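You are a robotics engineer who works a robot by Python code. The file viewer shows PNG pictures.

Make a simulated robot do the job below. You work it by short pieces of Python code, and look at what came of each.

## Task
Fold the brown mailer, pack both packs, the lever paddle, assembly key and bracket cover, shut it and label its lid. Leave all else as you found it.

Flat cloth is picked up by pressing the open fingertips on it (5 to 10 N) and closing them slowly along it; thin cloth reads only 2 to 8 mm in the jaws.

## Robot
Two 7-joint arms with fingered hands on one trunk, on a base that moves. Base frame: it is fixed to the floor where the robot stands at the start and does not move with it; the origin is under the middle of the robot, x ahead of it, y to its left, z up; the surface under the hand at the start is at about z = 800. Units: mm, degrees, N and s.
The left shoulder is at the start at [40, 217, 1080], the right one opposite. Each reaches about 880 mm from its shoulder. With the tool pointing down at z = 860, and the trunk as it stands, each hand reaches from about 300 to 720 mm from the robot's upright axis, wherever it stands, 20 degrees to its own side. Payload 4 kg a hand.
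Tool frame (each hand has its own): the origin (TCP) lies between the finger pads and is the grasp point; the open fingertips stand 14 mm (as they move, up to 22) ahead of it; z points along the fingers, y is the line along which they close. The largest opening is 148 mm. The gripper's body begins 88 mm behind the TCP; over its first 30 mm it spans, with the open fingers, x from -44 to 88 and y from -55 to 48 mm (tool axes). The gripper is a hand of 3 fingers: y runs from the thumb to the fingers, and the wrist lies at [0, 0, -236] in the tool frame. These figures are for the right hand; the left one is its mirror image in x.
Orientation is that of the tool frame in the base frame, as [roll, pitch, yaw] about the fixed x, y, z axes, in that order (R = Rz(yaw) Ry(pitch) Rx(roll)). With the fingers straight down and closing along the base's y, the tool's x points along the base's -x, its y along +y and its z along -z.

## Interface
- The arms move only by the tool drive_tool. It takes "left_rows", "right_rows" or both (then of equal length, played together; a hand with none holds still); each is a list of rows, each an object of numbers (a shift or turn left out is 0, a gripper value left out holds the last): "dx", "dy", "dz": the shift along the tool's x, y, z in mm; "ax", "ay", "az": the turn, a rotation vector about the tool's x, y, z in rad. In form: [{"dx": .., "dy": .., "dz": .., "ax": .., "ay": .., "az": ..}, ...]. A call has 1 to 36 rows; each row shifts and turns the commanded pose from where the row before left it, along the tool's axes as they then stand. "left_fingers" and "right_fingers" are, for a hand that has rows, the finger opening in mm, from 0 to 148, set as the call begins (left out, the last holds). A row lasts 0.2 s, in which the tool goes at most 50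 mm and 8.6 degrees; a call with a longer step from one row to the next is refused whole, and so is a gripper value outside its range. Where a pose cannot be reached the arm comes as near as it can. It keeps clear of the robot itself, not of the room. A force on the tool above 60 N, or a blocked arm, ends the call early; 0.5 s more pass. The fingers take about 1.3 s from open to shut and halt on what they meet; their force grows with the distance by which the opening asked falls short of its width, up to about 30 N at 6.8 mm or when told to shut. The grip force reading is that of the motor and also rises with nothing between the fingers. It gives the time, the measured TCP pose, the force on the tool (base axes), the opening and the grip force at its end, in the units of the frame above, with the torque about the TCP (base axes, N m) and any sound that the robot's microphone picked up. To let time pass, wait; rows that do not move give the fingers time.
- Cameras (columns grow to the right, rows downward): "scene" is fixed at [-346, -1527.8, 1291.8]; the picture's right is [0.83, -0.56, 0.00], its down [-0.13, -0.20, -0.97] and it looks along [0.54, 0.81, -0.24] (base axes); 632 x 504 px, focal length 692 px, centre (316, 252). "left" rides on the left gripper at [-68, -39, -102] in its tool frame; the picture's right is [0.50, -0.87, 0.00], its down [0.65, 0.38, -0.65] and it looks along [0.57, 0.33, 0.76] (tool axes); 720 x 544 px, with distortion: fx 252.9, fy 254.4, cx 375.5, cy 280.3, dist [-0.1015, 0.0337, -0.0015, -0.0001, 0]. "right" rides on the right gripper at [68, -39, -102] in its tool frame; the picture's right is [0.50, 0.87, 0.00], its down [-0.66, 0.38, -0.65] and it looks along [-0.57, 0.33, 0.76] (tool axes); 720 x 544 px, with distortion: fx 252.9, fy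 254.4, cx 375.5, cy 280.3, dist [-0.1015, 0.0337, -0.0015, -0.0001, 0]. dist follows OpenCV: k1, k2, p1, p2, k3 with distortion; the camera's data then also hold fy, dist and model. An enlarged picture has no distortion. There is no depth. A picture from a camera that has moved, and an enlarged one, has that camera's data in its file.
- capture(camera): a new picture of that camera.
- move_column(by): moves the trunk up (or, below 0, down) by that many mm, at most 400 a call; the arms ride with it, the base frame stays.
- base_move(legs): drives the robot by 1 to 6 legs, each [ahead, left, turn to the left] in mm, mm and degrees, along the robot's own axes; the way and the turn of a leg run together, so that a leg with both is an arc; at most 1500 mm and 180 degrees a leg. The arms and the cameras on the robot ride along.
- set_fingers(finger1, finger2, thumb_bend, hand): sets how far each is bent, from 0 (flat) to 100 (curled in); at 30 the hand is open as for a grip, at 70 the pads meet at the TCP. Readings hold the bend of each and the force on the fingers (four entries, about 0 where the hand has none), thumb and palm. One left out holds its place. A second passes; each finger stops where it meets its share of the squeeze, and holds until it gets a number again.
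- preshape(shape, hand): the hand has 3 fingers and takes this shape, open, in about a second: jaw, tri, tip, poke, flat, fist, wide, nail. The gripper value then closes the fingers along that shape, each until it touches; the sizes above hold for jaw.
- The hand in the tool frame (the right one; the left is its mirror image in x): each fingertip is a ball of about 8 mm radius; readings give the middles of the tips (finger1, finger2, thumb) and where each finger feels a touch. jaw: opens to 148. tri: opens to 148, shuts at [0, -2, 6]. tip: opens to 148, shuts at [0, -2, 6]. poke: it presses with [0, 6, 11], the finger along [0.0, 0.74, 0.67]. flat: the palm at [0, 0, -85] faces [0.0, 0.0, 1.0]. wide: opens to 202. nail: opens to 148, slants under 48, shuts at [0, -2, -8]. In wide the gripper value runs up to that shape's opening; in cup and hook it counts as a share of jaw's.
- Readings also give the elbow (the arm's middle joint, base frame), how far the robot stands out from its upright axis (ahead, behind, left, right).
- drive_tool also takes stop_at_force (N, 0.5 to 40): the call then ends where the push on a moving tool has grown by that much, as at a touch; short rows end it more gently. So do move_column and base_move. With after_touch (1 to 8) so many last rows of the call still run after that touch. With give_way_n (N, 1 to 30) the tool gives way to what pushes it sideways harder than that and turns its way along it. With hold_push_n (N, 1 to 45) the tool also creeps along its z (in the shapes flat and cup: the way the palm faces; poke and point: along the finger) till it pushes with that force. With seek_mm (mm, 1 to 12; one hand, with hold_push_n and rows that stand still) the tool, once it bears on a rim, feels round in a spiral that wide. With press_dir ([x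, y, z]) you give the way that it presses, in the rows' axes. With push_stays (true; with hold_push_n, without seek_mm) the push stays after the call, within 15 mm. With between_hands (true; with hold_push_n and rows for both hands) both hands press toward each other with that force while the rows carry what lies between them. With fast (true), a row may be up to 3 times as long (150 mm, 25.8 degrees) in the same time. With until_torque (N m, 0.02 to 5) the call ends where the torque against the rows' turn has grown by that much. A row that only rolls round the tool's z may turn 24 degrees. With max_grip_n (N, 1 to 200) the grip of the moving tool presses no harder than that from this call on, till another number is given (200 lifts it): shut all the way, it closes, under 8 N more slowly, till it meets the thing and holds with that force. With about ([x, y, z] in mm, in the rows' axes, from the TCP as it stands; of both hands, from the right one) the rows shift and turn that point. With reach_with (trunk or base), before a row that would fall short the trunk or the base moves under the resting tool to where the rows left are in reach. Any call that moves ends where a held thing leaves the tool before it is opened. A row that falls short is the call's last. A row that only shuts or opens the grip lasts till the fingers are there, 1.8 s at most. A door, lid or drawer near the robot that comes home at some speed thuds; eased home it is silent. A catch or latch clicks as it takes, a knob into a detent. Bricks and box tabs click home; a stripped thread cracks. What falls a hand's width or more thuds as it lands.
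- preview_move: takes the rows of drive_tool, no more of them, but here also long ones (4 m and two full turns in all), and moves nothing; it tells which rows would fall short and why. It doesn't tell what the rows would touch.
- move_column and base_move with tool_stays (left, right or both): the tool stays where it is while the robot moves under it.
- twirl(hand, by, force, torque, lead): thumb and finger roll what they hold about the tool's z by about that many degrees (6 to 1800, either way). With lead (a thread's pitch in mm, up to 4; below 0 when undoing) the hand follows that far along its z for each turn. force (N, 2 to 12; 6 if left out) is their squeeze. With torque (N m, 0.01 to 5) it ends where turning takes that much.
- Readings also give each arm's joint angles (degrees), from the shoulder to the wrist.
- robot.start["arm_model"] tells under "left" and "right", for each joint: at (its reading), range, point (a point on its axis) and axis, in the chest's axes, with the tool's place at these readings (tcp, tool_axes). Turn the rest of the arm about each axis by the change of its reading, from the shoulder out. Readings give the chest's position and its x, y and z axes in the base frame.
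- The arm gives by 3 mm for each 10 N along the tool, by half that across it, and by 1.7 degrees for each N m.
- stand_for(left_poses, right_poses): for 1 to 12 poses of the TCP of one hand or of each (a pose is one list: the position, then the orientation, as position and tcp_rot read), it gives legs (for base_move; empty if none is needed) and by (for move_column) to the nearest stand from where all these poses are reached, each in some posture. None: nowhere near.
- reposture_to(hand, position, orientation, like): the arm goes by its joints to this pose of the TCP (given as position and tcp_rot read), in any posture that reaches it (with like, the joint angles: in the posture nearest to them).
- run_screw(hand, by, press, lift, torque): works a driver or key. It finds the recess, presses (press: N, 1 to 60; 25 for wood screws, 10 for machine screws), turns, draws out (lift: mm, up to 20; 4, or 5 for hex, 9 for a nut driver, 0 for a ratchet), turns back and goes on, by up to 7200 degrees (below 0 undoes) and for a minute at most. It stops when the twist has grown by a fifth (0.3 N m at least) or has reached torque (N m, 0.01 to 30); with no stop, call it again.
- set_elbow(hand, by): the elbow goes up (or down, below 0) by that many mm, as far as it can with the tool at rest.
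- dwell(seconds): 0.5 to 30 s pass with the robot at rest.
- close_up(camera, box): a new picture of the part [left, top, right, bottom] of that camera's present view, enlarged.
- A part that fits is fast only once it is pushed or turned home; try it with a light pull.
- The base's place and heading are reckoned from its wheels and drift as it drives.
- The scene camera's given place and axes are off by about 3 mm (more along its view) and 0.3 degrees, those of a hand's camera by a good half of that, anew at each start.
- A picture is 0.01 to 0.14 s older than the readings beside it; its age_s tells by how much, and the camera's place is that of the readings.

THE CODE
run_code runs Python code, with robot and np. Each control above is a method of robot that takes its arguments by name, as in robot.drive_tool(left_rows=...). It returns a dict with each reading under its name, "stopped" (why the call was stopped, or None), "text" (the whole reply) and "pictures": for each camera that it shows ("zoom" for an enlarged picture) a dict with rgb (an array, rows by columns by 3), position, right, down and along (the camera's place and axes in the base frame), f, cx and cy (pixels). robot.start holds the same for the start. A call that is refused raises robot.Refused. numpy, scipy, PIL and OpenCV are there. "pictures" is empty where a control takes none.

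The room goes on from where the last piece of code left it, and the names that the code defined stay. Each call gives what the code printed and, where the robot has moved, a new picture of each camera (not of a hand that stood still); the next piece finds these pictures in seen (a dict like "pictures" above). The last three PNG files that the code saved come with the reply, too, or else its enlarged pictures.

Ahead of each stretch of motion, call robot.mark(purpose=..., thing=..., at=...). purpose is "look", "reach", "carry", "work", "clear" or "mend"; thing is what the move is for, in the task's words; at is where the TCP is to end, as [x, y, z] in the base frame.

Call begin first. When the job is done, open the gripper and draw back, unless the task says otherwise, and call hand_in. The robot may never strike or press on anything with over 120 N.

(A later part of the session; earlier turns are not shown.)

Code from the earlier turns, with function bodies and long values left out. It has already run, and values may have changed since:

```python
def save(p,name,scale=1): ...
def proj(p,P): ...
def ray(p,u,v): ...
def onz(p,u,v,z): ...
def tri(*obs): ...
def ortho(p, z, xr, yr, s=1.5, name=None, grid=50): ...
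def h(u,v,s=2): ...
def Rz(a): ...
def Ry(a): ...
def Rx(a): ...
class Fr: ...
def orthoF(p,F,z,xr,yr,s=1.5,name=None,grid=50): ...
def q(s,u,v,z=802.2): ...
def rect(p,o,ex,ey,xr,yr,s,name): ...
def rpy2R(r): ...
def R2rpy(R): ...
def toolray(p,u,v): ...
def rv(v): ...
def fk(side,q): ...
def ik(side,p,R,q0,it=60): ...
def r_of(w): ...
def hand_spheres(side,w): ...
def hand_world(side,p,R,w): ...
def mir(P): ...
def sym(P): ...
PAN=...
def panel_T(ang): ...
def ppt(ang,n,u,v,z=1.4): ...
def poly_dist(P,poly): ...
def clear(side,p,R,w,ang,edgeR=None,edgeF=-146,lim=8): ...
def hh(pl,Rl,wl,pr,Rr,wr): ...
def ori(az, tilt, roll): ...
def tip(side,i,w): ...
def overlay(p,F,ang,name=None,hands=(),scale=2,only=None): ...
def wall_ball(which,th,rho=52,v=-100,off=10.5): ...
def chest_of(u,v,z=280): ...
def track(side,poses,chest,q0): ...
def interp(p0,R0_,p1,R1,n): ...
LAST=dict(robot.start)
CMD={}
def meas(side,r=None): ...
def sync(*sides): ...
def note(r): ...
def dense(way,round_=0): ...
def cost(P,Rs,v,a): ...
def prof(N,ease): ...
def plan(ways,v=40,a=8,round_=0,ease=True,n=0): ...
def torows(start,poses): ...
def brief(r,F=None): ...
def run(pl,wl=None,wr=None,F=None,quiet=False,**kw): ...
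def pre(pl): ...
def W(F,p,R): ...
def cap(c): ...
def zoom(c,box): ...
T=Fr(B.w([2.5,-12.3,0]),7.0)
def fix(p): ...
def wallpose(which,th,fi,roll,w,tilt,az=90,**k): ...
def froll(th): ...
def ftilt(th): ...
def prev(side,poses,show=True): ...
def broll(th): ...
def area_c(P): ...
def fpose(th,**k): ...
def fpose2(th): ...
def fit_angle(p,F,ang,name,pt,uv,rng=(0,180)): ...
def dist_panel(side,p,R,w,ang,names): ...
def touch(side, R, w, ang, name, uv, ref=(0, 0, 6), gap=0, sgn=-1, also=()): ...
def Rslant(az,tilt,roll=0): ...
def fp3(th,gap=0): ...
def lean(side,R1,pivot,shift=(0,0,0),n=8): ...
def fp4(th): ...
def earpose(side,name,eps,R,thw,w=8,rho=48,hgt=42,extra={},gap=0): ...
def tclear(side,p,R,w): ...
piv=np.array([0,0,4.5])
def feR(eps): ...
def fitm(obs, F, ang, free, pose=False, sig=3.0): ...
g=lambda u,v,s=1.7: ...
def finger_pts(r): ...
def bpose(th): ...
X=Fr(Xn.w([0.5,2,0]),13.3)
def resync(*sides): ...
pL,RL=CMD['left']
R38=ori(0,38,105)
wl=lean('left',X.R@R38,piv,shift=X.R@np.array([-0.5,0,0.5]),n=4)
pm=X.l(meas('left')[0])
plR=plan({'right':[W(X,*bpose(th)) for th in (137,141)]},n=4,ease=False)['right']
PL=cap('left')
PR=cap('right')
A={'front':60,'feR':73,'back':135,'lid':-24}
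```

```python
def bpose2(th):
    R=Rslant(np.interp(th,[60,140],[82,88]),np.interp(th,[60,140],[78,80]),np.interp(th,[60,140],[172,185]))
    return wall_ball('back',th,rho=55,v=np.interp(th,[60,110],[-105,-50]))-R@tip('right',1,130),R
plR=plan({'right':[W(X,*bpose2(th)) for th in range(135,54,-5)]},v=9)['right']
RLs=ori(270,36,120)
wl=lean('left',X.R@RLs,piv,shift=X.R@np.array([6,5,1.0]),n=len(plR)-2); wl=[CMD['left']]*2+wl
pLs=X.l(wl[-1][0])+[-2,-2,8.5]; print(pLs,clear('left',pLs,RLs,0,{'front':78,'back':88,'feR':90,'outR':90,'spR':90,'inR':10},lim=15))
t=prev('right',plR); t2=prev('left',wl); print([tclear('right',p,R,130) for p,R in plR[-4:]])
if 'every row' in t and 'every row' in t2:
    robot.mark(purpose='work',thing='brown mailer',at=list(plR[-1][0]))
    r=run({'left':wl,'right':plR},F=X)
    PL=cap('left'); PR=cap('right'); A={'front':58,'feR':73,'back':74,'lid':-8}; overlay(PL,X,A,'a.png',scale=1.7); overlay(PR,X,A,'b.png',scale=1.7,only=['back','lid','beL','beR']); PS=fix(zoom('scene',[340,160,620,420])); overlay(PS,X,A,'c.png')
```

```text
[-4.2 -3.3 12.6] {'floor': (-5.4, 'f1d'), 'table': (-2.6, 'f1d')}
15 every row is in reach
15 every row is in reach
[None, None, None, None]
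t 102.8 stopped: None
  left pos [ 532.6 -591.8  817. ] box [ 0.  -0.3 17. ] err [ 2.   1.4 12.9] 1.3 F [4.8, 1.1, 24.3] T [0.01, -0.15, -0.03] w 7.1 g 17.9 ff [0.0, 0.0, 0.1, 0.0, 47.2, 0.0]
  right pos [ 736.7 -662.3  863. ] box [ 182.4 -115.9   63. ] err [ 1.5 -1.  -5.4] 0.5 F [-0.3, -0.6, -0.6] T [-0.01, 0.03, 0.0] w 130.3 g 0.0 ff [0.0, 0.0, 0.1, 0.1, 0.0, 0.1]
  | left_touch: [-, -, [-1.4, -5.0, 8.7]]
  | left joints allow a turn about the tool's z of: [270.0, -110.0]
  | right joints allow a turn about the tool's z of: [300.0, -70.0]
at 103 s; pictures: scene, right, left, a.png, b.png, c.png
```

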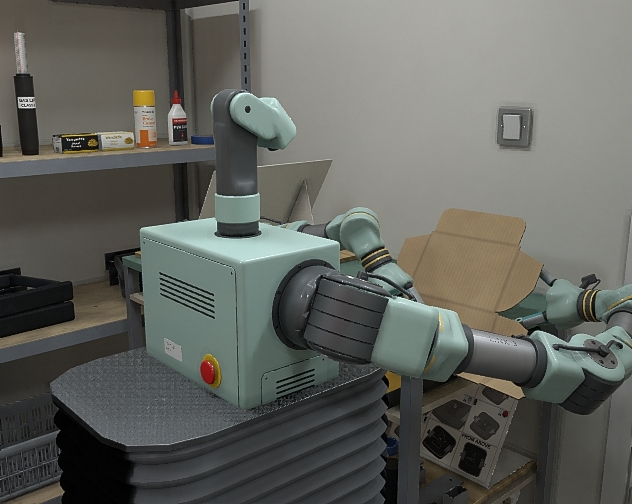

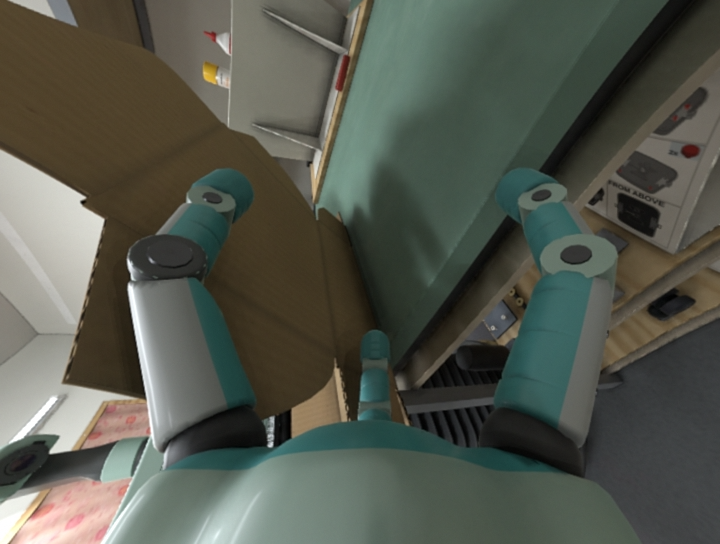

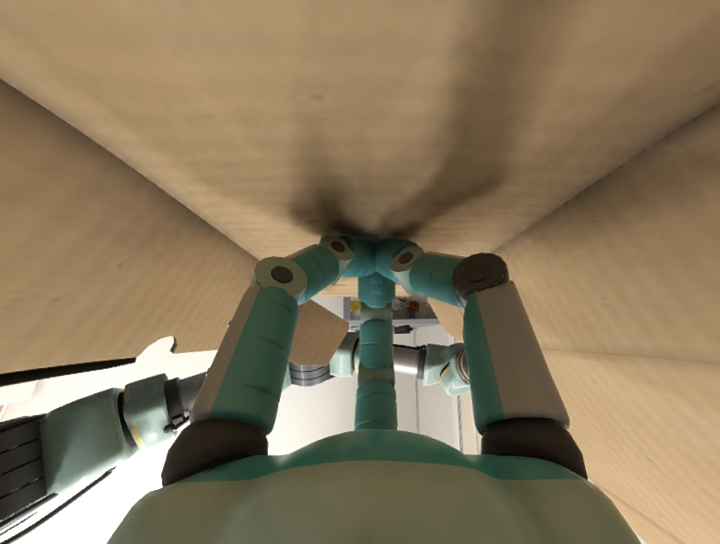

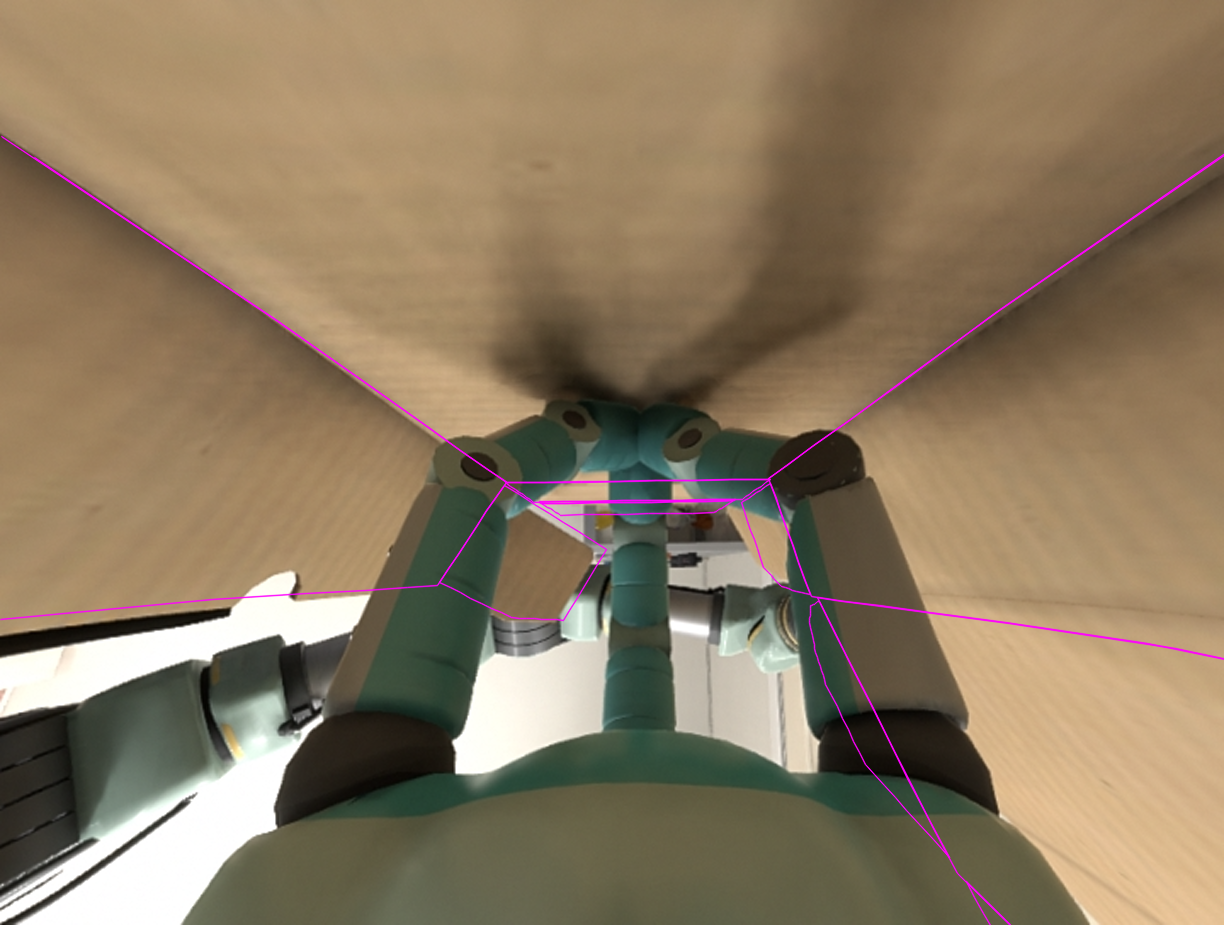

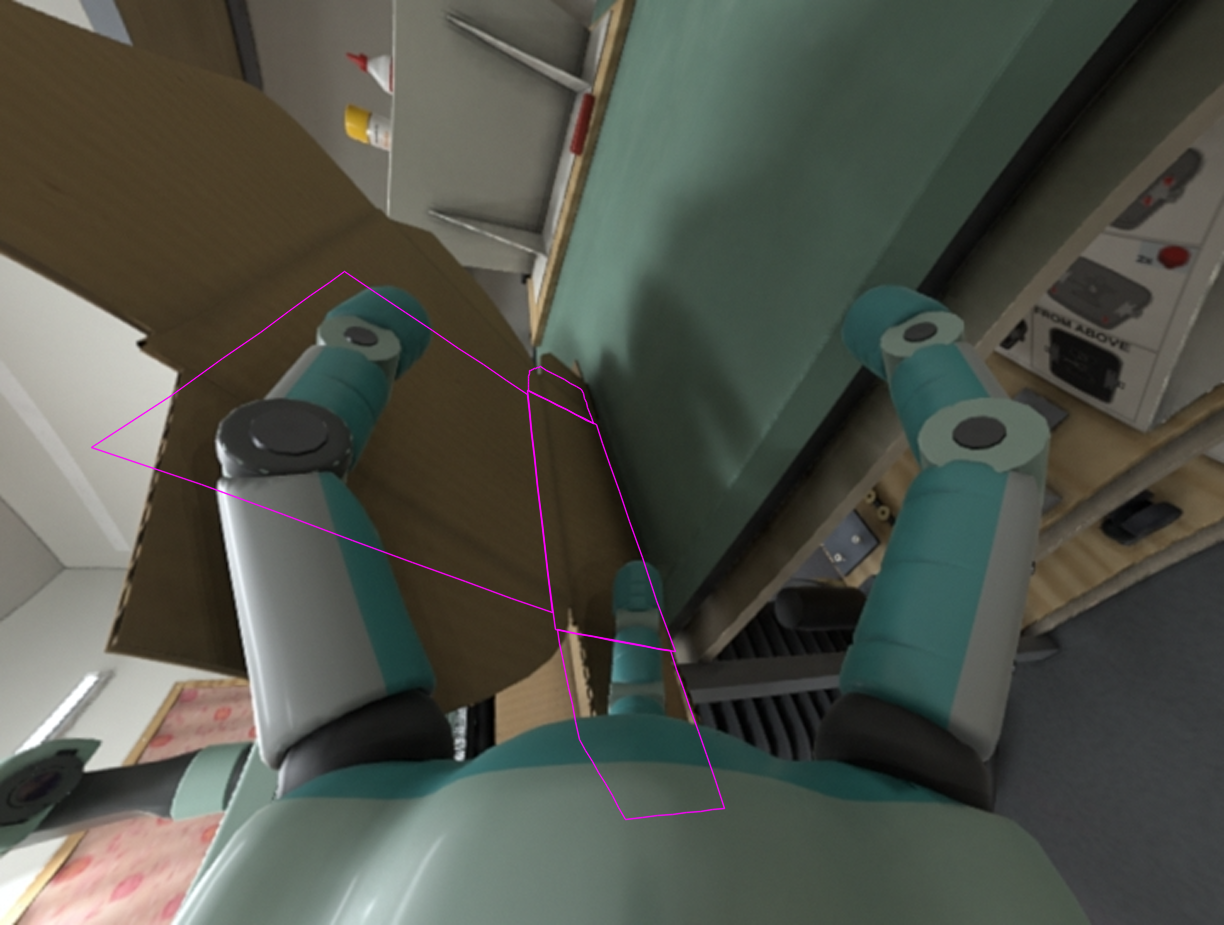

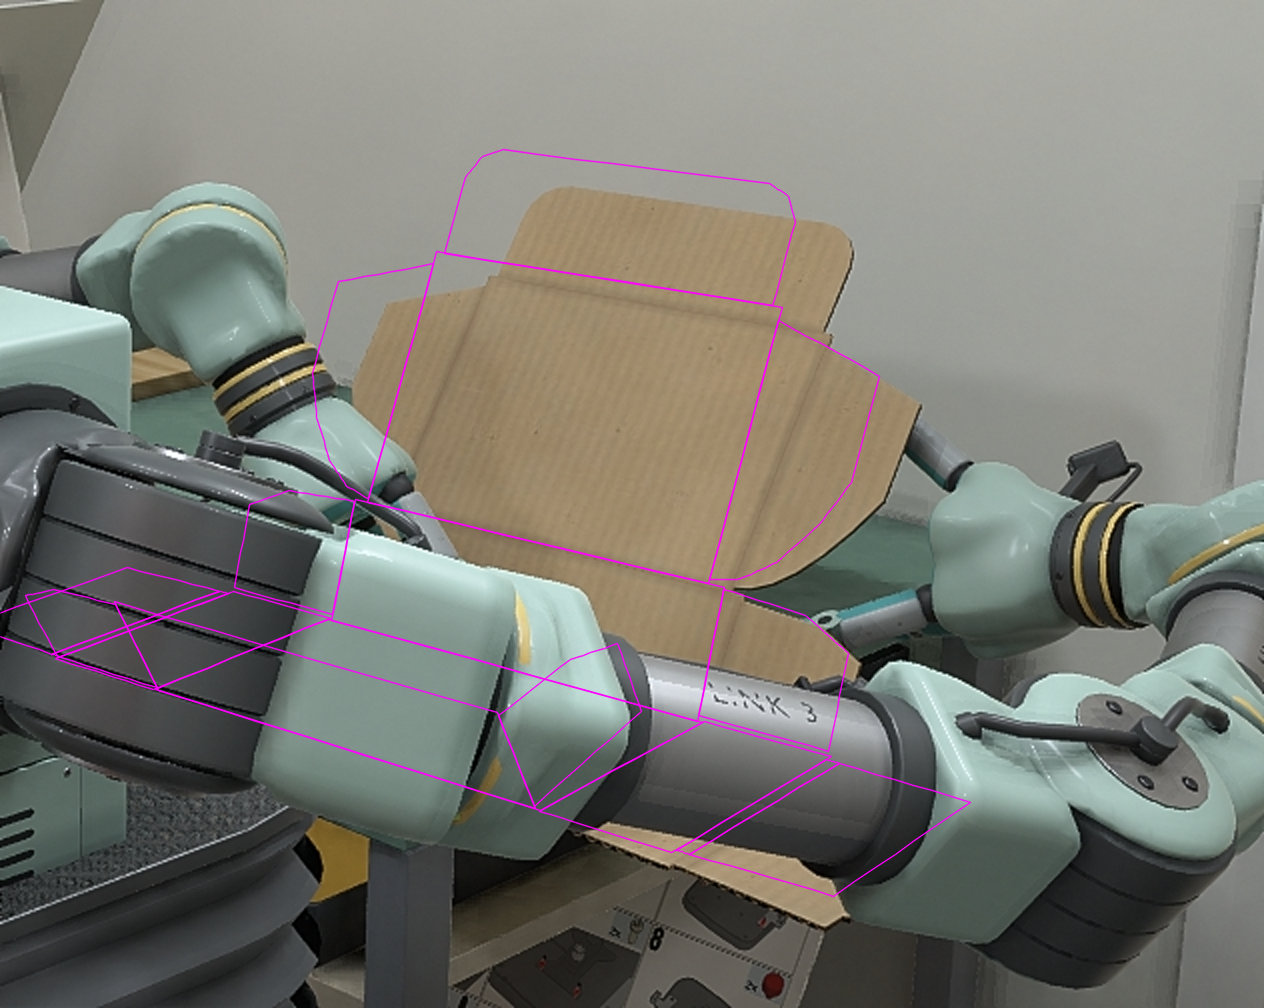

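```python
obs=[(PS,'lid','p',(286,104),h(489,277)),(PS,'lid','p',(286,-104),h(833,336)),(PS,'dustR','p',(260,-163),h(920,405)),(PS,'dustL','p',(260,163),h(387,303)),(PS,'dustR','p',(144,-104),h(734,588)),
(PS,'inR','p',(-68,-256),h(846,921)),(PS,'outR','p',(-75,-183),h(672,866)),(PS,'beR','p',(125,-182),h(859,663)),
(PR,'lid','p',(286,-104),g(140,345)),(PR,'dustR','p',(260,-163),g(110,651)),(PR,'back','p',(142,-110),g(570,612)),(PR,'back','p',(142,110),g(539,373)),
(PL,'floor','l',((-74,-100),(-74,100)),g(0,145)),(PL,'floor','l',((-74,-100),(-74,100)),g(430,440)),(PL,'floor','l',((74,-100),(74,100)),g(1223,160)),(PL,'floor','l',((74,-100),(74,100)),g(870,417)),
(PL,'front','p',(-141,-10),g(296,597)),(PL,'front','p',(-141,10),g(230,612)),(PL,'back','l',((142,-100),(142,100)),g(1200,612)),(PL,'back','l',((142,-100),(142,100)),g(960,597)),(PL,'feR','p',(-123,-182),g(560,617))]
A,G=fitm(obs,X,{'front':58,'feR':73,'back':64,'lid':-14,'outR':-6,'beR':0},['front','feR','back','lid','outR','beR'],pose=True); print(T.l(G.o),G.yaw)
overlay(PL,G,A,'a.png',scale=1.7); overlay(PS,G,A,'c.png')
p,R=meas('right'); print(clear('right',G.l(p),G.R.T@R,130,A,edgeR=-70,lim=20))
```

```text
{'front': 58.8, 'feR': 70.6, 'back': 60.9, 'lid': -6.2, 'outR': -3.2, 'beR': 4.7} [-0.4 -4.8 -1.2] rms 1.59
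[ -41.6 -215.8    0. ] 12.121159479611912
{'back': (7.6, 'f2m'), 'lid': (15.7, 'f2d'), 'beR': (3.0, 'f2p'), 'dustR': (9.0, 'thp')}
at 103 s; pictures: a.png, c.png
```

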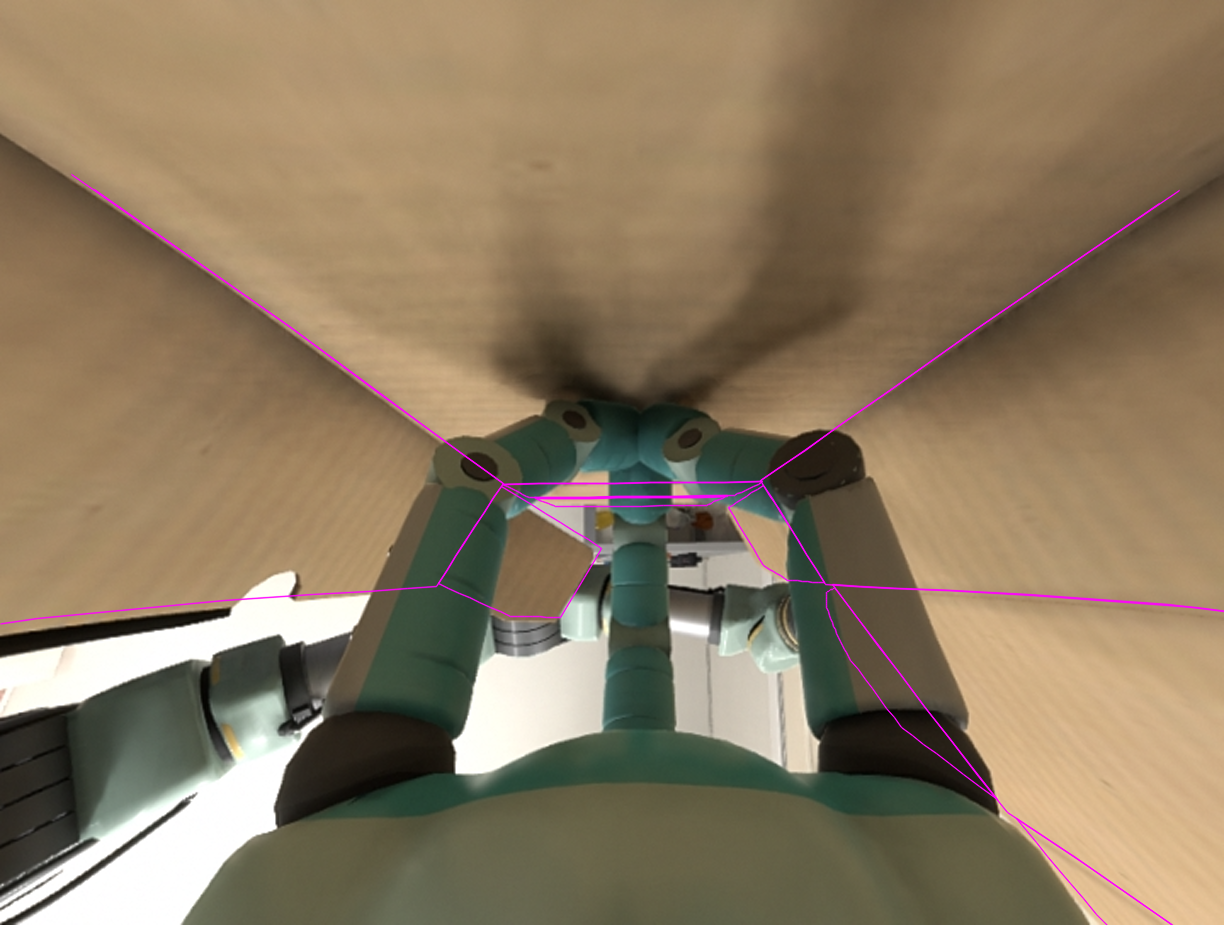

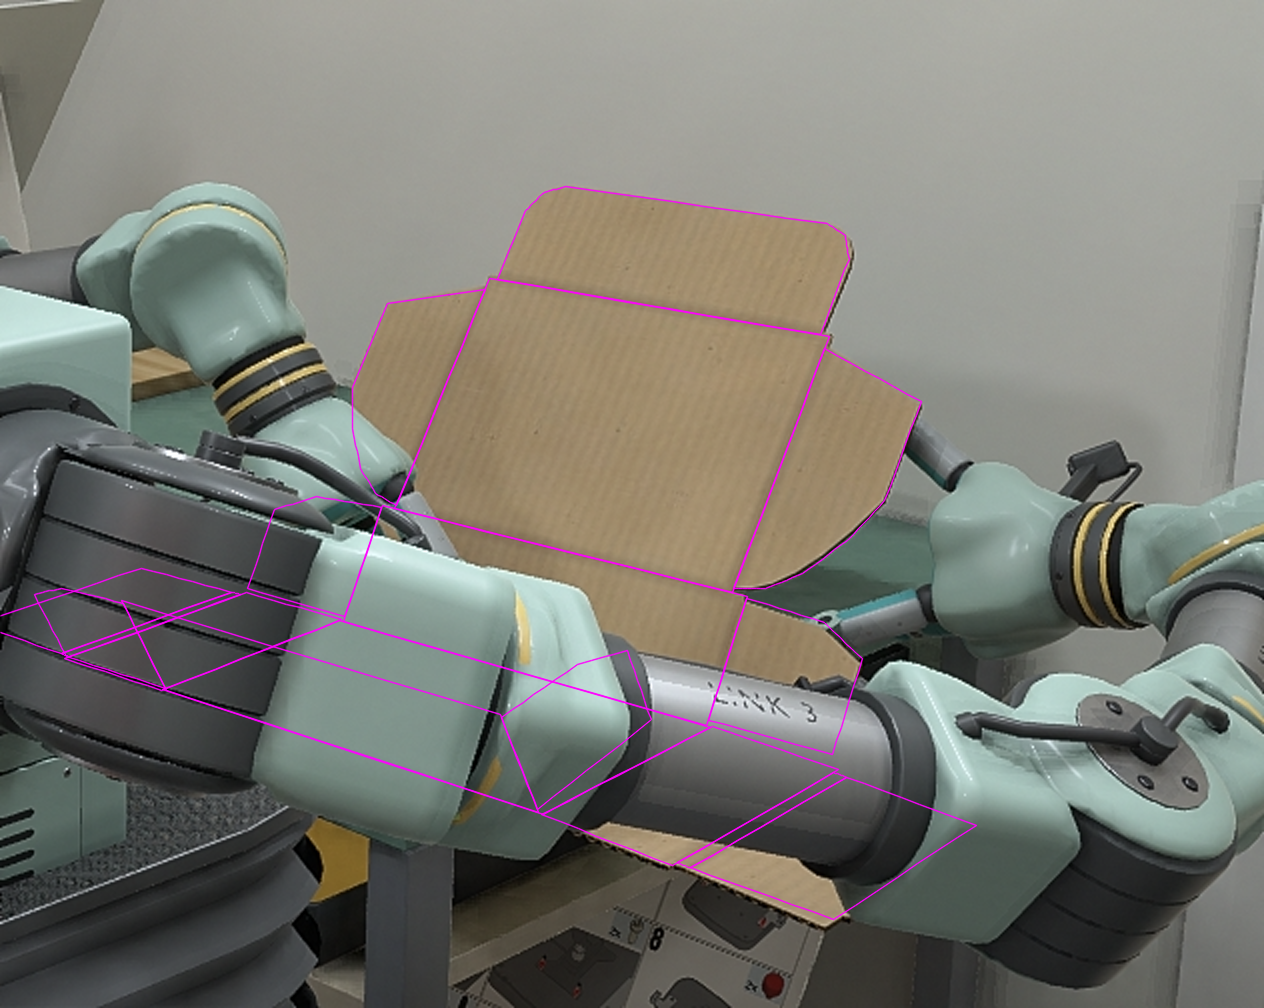

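```python
X=Fr(X.w([-0.5,-3,0]),12.5); ST=dict(front=59,feR=72,back=62,lid=-7,outR=-5)
def beR(eps):
    R=Rslant(np.interp(eps,[0,130],[92,80]),np.interp(eps,[0,60,130],[50,42,28]),115)
    return earpose('right','beR',eps,R,np.interp(eps,[0,30,70,100,135],[63,71,71,62,53]),hgt=np.interp(eps,[0,60,135],[24,24,24]),rho=np.interp(eps,[0,60,135],[60,57,54]),extra={'lid':-7,'front':59,'feR':72,'outR':-4})
pLb=X.l(meas('left')[0]); RLb=X.R.T@meas('left')[1]
for eps in (0,20,45,70,90,115,135):
    p,R,ang=beR(eps); print(eps,p,clear('right',p,R,8,ang,edgeR=-70),hh(pLb,RLb,0,p,R,8)[0])
sync('right')
p0,R0e,_=beR(0); p0=p0+[10,0,0]
plR=plan({'right':[W(X,[178,-175,55],Rslant(85,68,155)),W(X,[150,-192,35],Rslant(90,55,125)),W(X,p0,R0e)]},v=16,round_=15)['right']
for i,(p,R) in enumerate(plR): print(i,X.l(p),clear('right',X.l(p),X.R.T@R,max(8,130-i*10),ST,edgeR=-70))
t=prev('right',plR+[W(X,*beR(e)[:2]) for e in range(0,136,15)])
```

```text
0 [ 140.3 -177.1   -1.5] {'beR': (-0.1, 'f2p')} 190.7
20 [  95.6 -184.7   22.7] {'beR': (-0.1, 'f2m')} 172.1
45 [  59.1 -174.5   36.2] {'beR': (-0.4, 'f2d')} 148.0
70 [  37.2 -153.1   43.9] {'beR': (-0.3, 'f2d')} 121.1
90 [  33.2 -132.    51.6] {'beR': (-0.0, 'f2d')} 99.1
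115 [  38.6 -106.    56.5] {'beR': (-0.3, 'thd')} 71.7
135 [ 48.1 -88.8  55.9] {'beR': (-0.2, 'thd')} 54.5
0 [ 183.9 -116.5   62.2] {'beR': (-1.8, 'f2p')}
1 [ 182.6 -128.9   60.7] {'beR': (-3.0, 'f2m')}
2 [ 181.1 -144.4   58.8] {'beR': (0.2, 'f2m')}
3 [ 179.5 -160.    56.9] {'beR': (7.2, 'f2m')}
4 [ 176.6 -174.4   54.1] {}
5 [ 170.  -179.9   49.3] {}
6 [ 162.9 -184.2   44.2] {}
7 [ 155.7 -188.5   39.1] {}
8 [ 150.4 -189.9   30.6] {}
9 [ 150.2 -184.2   15.9] {'beR': (7.5, 'f2m')}
10 [ 150.3 -179.5    4.3] {'beR': (3.6, 'f2p')}
11 [ 150.3 -177.1   -1.5] {'beR': (2.9, 'f2p')}
22 every row is in reach
at 103 s; pictures: scene
```

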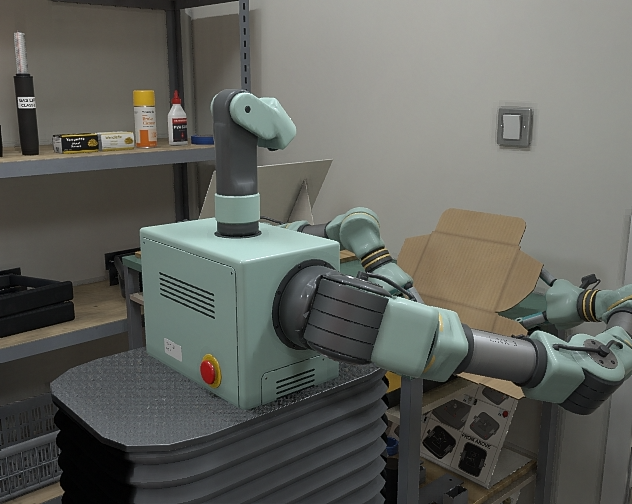

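```python
import inspect
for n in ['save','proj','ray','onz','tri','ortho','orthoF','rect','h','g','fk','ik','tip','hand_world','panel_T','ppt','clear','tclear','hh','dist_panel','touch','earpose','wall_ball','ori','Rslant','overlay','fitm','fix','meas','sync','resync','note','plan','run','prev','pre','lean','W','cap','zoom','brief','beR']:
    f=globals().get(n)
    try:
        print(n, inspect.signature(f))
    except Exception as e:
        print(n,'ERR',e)
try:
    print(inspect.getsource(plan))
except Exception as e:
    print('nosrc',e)
print(ST)
print(X.__dict__)
print({k:(np.round(v[0],1)) for k,v in CMD.items()})
```

```text
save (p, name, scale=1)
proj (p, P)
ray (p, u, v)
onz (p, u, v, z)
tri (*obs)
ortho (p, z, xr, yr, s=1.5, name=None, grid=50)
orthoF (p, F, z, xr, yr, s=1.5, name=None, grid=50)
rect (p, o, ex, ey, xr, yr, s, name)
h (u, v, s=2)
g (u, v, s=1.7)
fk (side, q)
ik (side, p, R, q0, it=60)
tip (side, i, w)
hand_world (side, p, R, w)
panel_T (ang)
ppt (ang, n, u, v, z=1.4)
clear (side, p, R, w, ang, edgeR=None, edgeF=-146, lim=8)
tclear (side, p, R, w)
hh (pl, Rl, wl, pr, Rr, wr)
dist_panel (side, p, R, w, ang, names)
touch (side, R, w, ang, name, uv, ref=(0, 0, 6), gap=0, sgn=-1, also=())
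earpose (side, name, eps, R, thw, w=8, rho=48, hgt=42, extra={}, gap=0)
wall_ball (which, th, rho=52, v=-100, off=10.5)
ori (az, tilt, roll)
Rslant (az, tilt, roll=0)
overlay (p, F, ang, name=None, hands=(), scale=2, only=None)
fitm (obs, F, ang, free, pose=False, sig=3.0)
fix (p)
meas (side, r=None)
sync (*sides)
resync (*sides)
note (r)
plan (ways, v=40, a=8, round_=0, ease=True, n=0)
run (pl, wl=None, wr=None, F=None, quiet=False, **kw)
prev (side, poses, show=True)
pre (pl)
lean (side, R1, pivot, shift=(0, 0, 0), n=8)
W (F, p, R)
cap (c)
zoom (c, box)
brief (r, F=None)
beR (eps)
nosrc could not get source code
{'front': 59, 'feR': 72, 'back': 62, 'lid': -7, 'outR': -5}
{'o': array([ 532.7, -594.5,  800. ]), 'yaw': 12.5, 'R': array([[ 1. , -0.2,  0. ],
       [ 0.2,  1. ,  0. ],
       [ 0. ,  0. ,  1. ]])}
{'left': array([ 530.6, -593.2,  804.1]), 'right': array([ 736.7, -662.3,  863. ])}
at 103 s; pictures: none, as the robot has not moved
```

```python
import dis
ps=cap('scene'); pl_=cap('left'); pr_=cap('right')
save(ps,'a_scene.png',2); save(pl_,'a_left.png',1.7); save(pr_,'a_right.png',1.7)
print(type(plR), plR.keys() if isinstance(plR,dict) else len(plR))
for k,v in plR.items():
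    print(k,len(v))
    for p,R in v[::2]+[v[-1]]: print(np.round(X.l(p),1), np.round(X.R.T@R[:,2],2))
for e in [0,30,60,90,120,130]:
    p,R,a=beR(e); print(e,np.round(p,1),np.round(R[:,2],2),np.round(R[:,1],2),a)
print(LAST.keys())
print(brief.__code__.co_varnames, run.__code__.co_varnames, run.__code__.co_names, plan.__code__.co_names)
```

```text
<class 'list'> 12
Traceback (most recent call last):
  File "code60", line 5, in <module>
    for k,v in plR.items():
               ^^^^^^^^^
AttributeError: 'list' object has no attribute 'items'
at 103 s; pictures: a_scene.png, a_left.png, a_right.png
```

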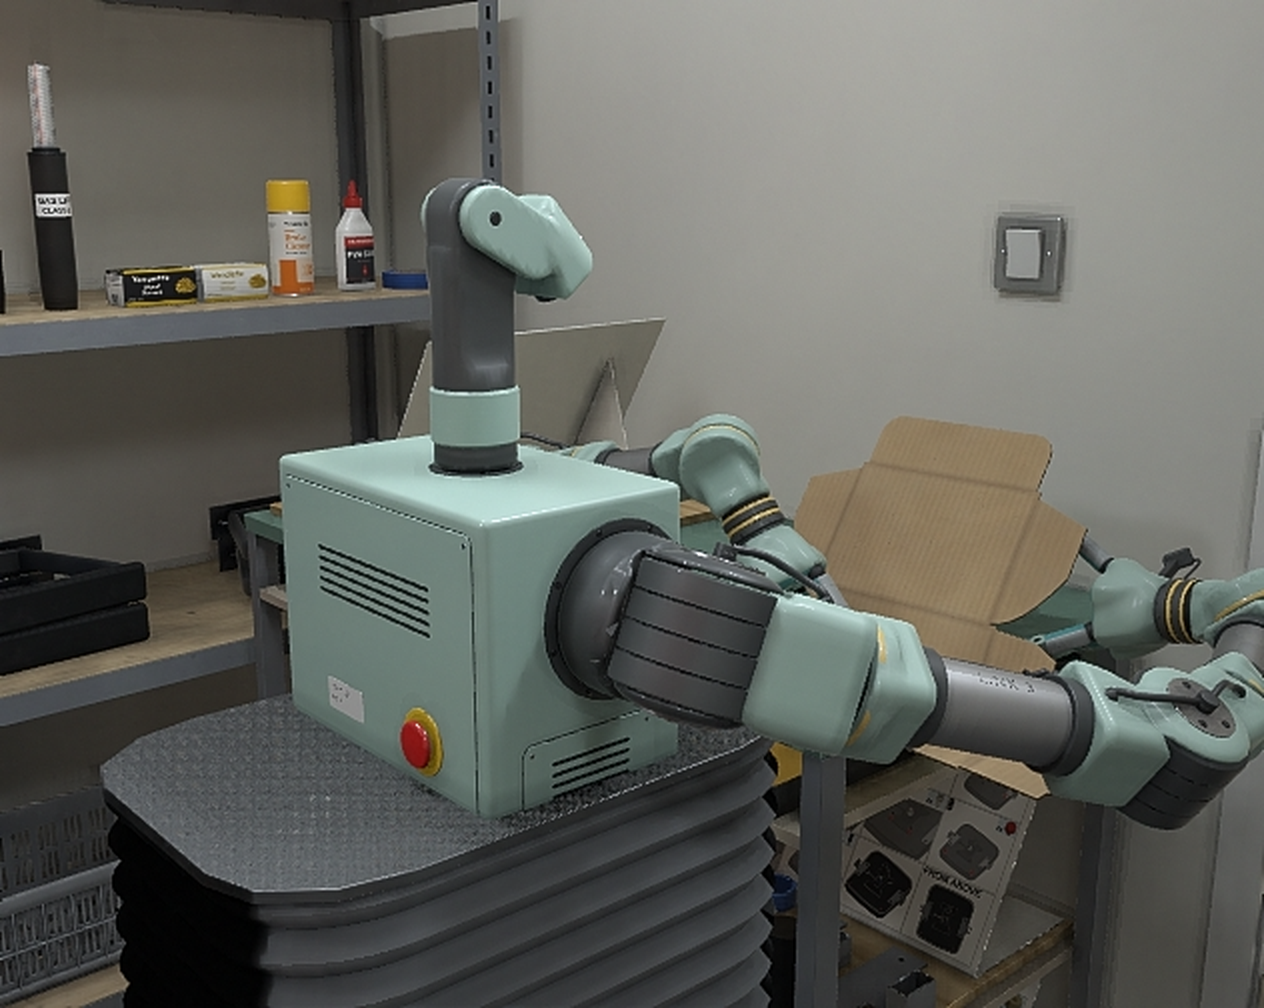

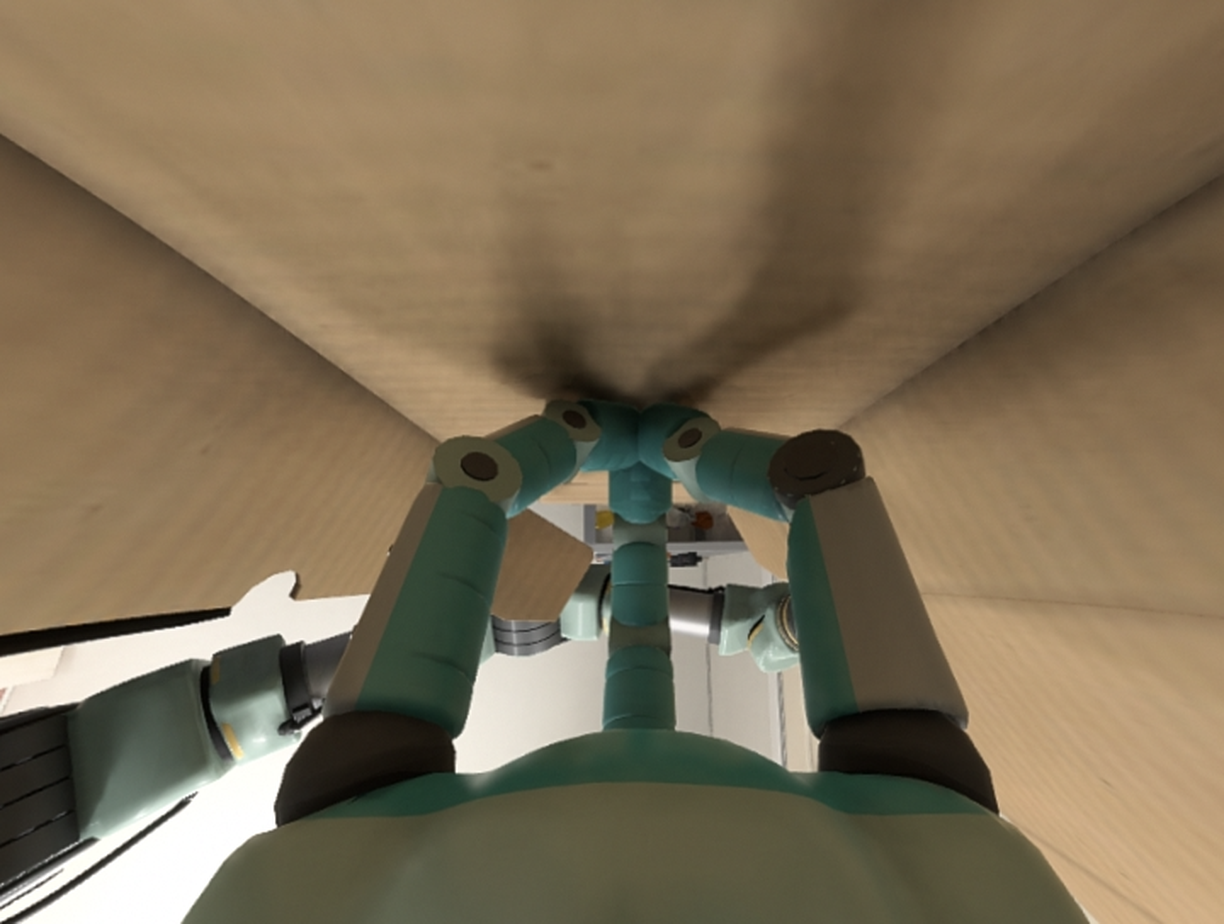

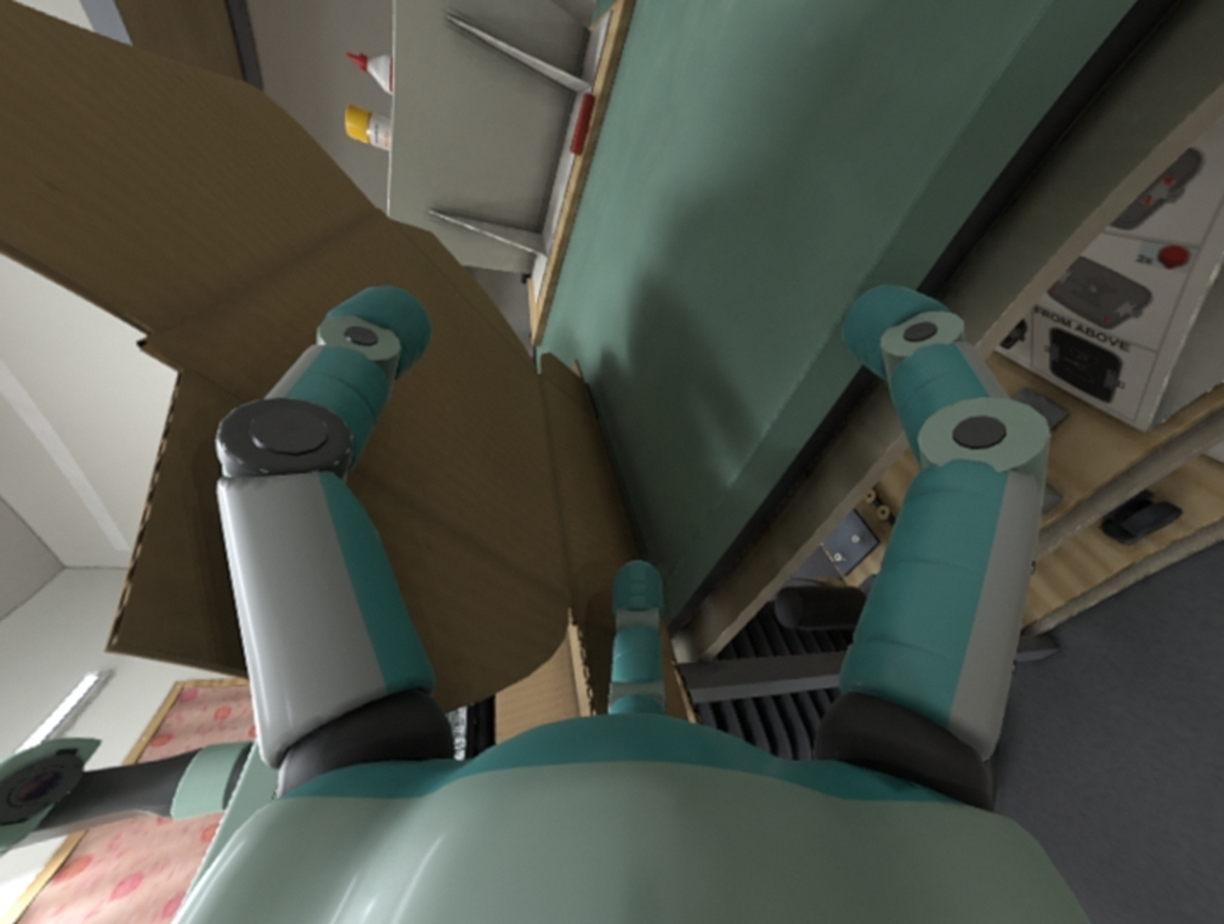

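```python
np.set_printoptions(precision=2, suppress=True, linewidth=160)
for p,R in plR: print(np.round(X.l(p),1), np.round(X.R.T@R[:,2],2), np.round(X.R.T@R[:,1],2))
for e in [0,30,60,90,120,130]:
    p,R,a=beR(e); print(e,np.round(p,1),np.round(R[:,2],2),np.round(R[:,1],2),a)
print(LAST.keys())
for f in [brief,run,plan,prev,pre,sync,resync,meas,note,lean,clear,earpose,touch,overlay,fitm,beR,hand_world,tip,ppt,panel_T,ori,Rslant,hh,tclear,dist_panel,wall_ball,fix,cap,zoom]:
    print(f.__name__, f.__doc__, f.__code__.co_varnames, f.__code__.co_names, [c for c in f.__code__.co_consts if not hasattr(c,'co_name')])
print(PAN)
```

```text
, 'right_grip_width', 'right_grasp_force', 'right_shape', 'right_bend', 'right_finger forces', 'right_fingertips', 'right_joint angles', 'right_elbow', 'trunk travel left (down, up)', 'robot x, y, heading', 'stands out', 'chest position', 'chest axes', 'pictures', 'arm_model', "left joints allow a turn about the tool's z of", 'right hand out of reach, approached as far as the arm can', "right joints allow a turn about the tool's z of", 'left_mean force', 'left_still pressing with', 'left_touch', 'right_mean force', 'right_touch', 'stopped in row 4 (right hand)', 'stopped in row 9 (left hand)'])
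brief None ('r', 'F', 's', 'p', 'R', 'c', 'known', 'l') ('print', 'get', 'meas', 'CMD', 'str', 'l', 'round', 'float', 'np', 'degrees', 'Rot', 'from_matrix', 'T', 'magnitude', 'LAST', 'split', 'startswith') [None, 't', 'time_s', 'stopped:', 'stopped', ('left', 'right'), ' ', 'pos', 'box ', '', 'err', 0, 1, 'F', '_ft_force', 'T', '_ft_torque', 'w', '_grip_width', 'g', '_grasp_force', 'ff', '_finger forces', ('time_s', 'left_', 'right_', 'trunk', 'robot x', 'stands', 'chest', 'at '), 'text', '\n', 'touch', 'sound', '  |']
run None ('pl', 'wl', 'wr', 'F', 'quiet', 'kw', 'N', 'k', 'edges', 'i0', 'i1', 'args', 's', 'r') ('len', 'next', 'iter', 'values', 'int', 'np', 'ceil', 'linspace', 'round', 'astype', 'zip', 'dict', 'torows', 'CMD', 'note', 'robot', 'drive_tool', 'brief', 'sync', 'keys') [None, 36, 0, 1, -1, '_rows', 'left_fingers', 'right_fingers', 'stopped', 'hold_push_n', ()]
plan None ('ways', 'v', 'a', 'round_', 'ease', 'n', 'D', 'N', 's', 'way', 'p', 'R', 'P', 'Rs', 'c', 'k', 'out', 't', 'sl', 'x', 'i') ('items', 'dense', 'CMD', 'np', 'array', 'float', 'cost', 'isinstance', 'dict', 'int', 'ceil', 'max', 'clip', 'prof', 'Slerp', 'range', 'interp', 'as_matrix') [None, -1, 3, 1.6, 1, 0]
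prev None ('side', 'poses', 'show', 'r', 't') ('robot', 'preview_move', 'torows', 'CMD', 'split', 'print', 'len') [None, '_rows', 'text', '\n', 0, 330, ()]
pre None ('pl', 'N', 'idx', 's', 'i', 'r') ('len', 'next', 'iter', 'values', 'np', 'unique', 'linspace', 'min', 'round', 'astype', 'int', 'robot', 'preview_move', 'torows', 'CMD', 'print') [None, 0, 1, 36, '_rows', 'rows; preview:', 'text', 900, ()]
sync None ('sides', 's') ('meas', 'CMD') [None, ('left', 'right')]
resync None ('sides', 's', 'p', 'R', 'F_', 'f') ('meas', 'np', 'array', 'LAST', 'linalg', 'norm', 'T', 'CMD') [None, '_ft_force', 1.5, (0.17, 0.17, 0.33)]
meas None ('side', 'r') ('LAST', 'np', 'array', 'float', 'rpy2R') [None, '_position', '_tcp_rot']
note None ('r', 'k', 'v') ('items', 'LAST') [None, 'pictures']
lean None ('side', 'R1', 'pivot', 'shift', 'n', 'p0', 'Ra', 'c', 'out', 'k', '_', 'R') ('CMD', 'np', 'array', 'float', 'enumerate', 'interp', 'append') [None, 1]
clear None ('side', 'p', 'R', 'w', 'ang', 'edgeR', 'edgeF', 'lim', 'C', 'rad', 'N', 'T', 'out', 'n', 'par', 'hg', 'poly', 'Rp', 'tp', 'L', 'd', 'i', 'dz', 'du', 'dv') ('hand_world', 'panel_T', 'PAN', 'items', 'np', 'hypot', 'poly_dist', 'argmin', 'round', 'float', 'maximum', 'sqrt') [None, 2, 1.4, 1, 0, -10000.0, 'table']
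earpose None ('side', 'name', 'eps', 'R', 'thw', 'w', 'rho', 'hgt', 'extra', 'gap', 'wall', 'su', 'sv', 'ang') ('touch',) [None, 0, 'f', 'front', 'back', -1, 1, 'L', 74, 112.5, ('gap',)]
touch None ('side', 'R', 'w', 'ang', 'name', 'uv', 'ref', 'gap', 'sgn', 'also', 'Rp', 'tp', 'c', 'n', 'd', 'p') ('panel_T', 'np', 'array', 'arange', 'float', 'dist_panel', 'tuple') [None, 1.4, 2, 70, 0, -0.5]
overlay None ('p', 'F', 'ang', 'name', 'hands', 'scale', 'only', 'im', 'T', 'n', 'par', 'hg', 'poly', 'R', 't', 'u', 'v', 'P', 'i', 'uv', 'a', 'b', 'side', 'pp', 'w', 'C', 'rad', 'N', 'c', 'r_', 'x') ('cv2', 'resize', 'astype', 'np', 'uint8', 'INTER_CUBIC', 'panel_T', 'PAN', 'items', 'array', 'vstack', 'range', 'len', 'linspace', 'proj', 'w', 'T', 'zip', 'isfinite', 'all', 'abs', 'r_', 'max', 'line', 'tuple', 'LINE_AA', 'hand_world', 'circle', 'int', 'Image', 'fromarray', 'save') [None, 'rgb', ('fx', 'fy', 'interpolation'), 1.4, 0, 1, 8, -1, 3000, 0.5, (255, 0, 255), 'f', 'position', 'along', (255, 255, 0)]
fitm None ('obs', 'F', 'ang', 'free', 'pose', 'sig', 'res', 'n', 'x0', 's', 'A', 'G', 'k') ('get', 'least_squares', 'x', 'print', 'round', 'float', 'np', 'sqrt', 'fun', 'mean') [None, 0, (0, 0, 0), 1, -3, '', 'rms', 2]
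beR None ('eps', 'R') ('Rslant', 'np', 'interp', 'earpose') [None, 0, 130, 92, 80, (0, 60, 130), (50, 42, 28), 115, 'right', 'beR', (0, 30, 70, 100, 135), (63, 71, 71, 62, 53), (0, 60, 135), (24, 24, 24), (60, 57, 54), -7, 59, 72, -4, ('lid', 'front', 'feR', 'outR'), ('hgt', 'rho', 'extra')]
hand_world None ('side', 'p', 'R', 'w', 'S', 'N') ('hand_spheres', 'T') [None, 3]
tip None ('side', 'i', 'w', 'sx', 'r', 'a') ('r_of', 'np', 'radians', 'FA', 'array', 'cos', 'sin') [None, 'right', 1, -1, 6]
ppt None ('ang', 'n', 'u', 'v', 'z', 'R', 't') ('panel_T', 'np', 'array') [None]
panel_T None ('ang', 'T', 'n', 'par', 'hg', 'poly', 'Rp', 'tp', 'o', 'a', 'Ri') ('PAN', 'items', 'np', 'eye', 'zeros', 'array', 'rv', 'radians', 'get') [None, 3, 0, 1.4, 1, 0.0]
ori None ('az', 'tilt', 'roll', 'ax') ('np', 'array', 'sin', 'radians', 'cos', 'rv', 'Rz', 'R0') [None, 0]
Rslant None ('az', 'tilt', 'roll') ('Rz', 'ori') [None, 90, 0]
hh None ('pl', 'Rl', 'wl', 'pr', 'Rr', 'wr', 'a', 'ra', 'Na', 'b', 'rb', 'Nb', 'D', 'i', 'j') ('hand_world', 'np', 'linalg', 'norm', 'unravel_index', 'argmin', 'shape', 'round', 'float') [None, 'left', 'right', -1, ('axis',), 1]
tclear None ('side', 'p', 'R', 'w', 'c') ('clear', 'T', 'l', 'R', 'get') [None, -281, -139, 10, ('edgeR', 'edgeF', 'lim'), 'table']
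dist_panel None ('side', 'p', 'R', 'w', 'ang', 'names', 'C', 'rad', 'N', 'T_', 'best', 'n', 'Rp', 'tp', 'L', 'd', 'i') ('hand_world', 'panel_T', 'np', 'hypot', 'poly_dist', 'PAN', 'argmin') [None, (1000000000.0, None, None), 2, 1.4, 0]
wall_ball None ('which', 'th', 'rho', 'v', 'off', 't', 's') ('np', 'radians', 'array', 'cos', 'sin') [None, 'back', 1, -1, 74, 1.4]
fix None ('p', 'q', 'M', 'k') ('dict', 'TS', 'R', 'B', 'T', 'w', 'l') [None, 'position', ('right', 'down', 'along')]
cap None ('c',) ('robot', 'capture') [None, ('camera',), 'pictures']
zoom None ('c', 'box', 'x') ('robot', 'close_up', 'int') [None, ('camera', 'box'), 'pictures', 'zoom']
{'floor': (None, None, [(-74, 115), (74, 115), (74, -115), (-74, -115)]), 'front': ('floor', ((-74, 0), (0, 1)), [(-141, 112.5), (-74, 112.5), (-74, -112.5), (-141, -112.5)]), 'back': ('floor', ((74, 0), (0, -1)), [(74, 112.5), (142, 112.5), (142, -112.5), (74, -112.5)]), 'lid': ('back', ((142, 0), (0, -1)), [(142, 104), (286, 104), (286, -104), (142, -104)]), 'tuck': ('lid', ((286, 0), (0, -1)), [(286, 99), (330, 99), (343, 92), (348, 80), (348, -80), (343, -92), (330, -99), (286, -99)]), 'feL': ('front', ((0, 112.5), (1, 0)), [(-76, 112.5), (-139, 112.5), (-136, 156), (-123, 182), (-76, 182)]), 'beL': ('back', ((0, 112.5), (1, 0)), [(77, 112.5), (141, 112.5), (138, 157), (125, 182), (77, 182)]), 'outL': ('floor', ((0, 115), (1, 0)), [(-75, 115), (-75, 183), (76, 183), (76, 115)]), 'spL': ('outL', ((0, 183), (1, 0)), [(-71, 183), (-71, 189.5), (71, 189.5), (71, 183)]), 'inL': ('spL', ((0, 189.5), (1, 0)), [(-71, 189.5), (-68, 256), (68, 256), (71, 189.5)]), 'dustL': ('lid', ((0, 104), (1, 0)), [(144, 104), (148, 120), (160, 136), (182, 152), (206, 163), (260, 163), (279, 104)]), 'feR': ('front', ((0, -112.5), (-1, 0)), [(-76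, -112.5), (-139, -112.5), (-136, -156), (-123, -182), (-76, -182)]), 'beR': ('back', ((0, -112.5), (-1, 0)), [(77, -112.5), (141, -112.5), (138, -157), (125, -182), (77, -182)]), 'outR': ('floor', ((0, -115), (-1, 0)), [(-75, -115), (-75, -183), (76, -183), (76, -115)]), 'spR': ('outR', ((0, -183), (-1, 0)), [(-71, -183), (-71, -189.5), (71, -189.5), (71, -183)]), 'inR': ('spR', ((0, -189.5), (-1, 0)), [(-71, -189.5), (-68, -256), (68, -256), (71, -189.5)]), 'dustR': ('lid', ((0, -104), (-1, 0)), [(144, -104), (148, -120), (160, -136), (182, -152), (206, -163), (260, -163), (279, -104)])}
at 103 s; pictures: none, as the robot has not moved
```

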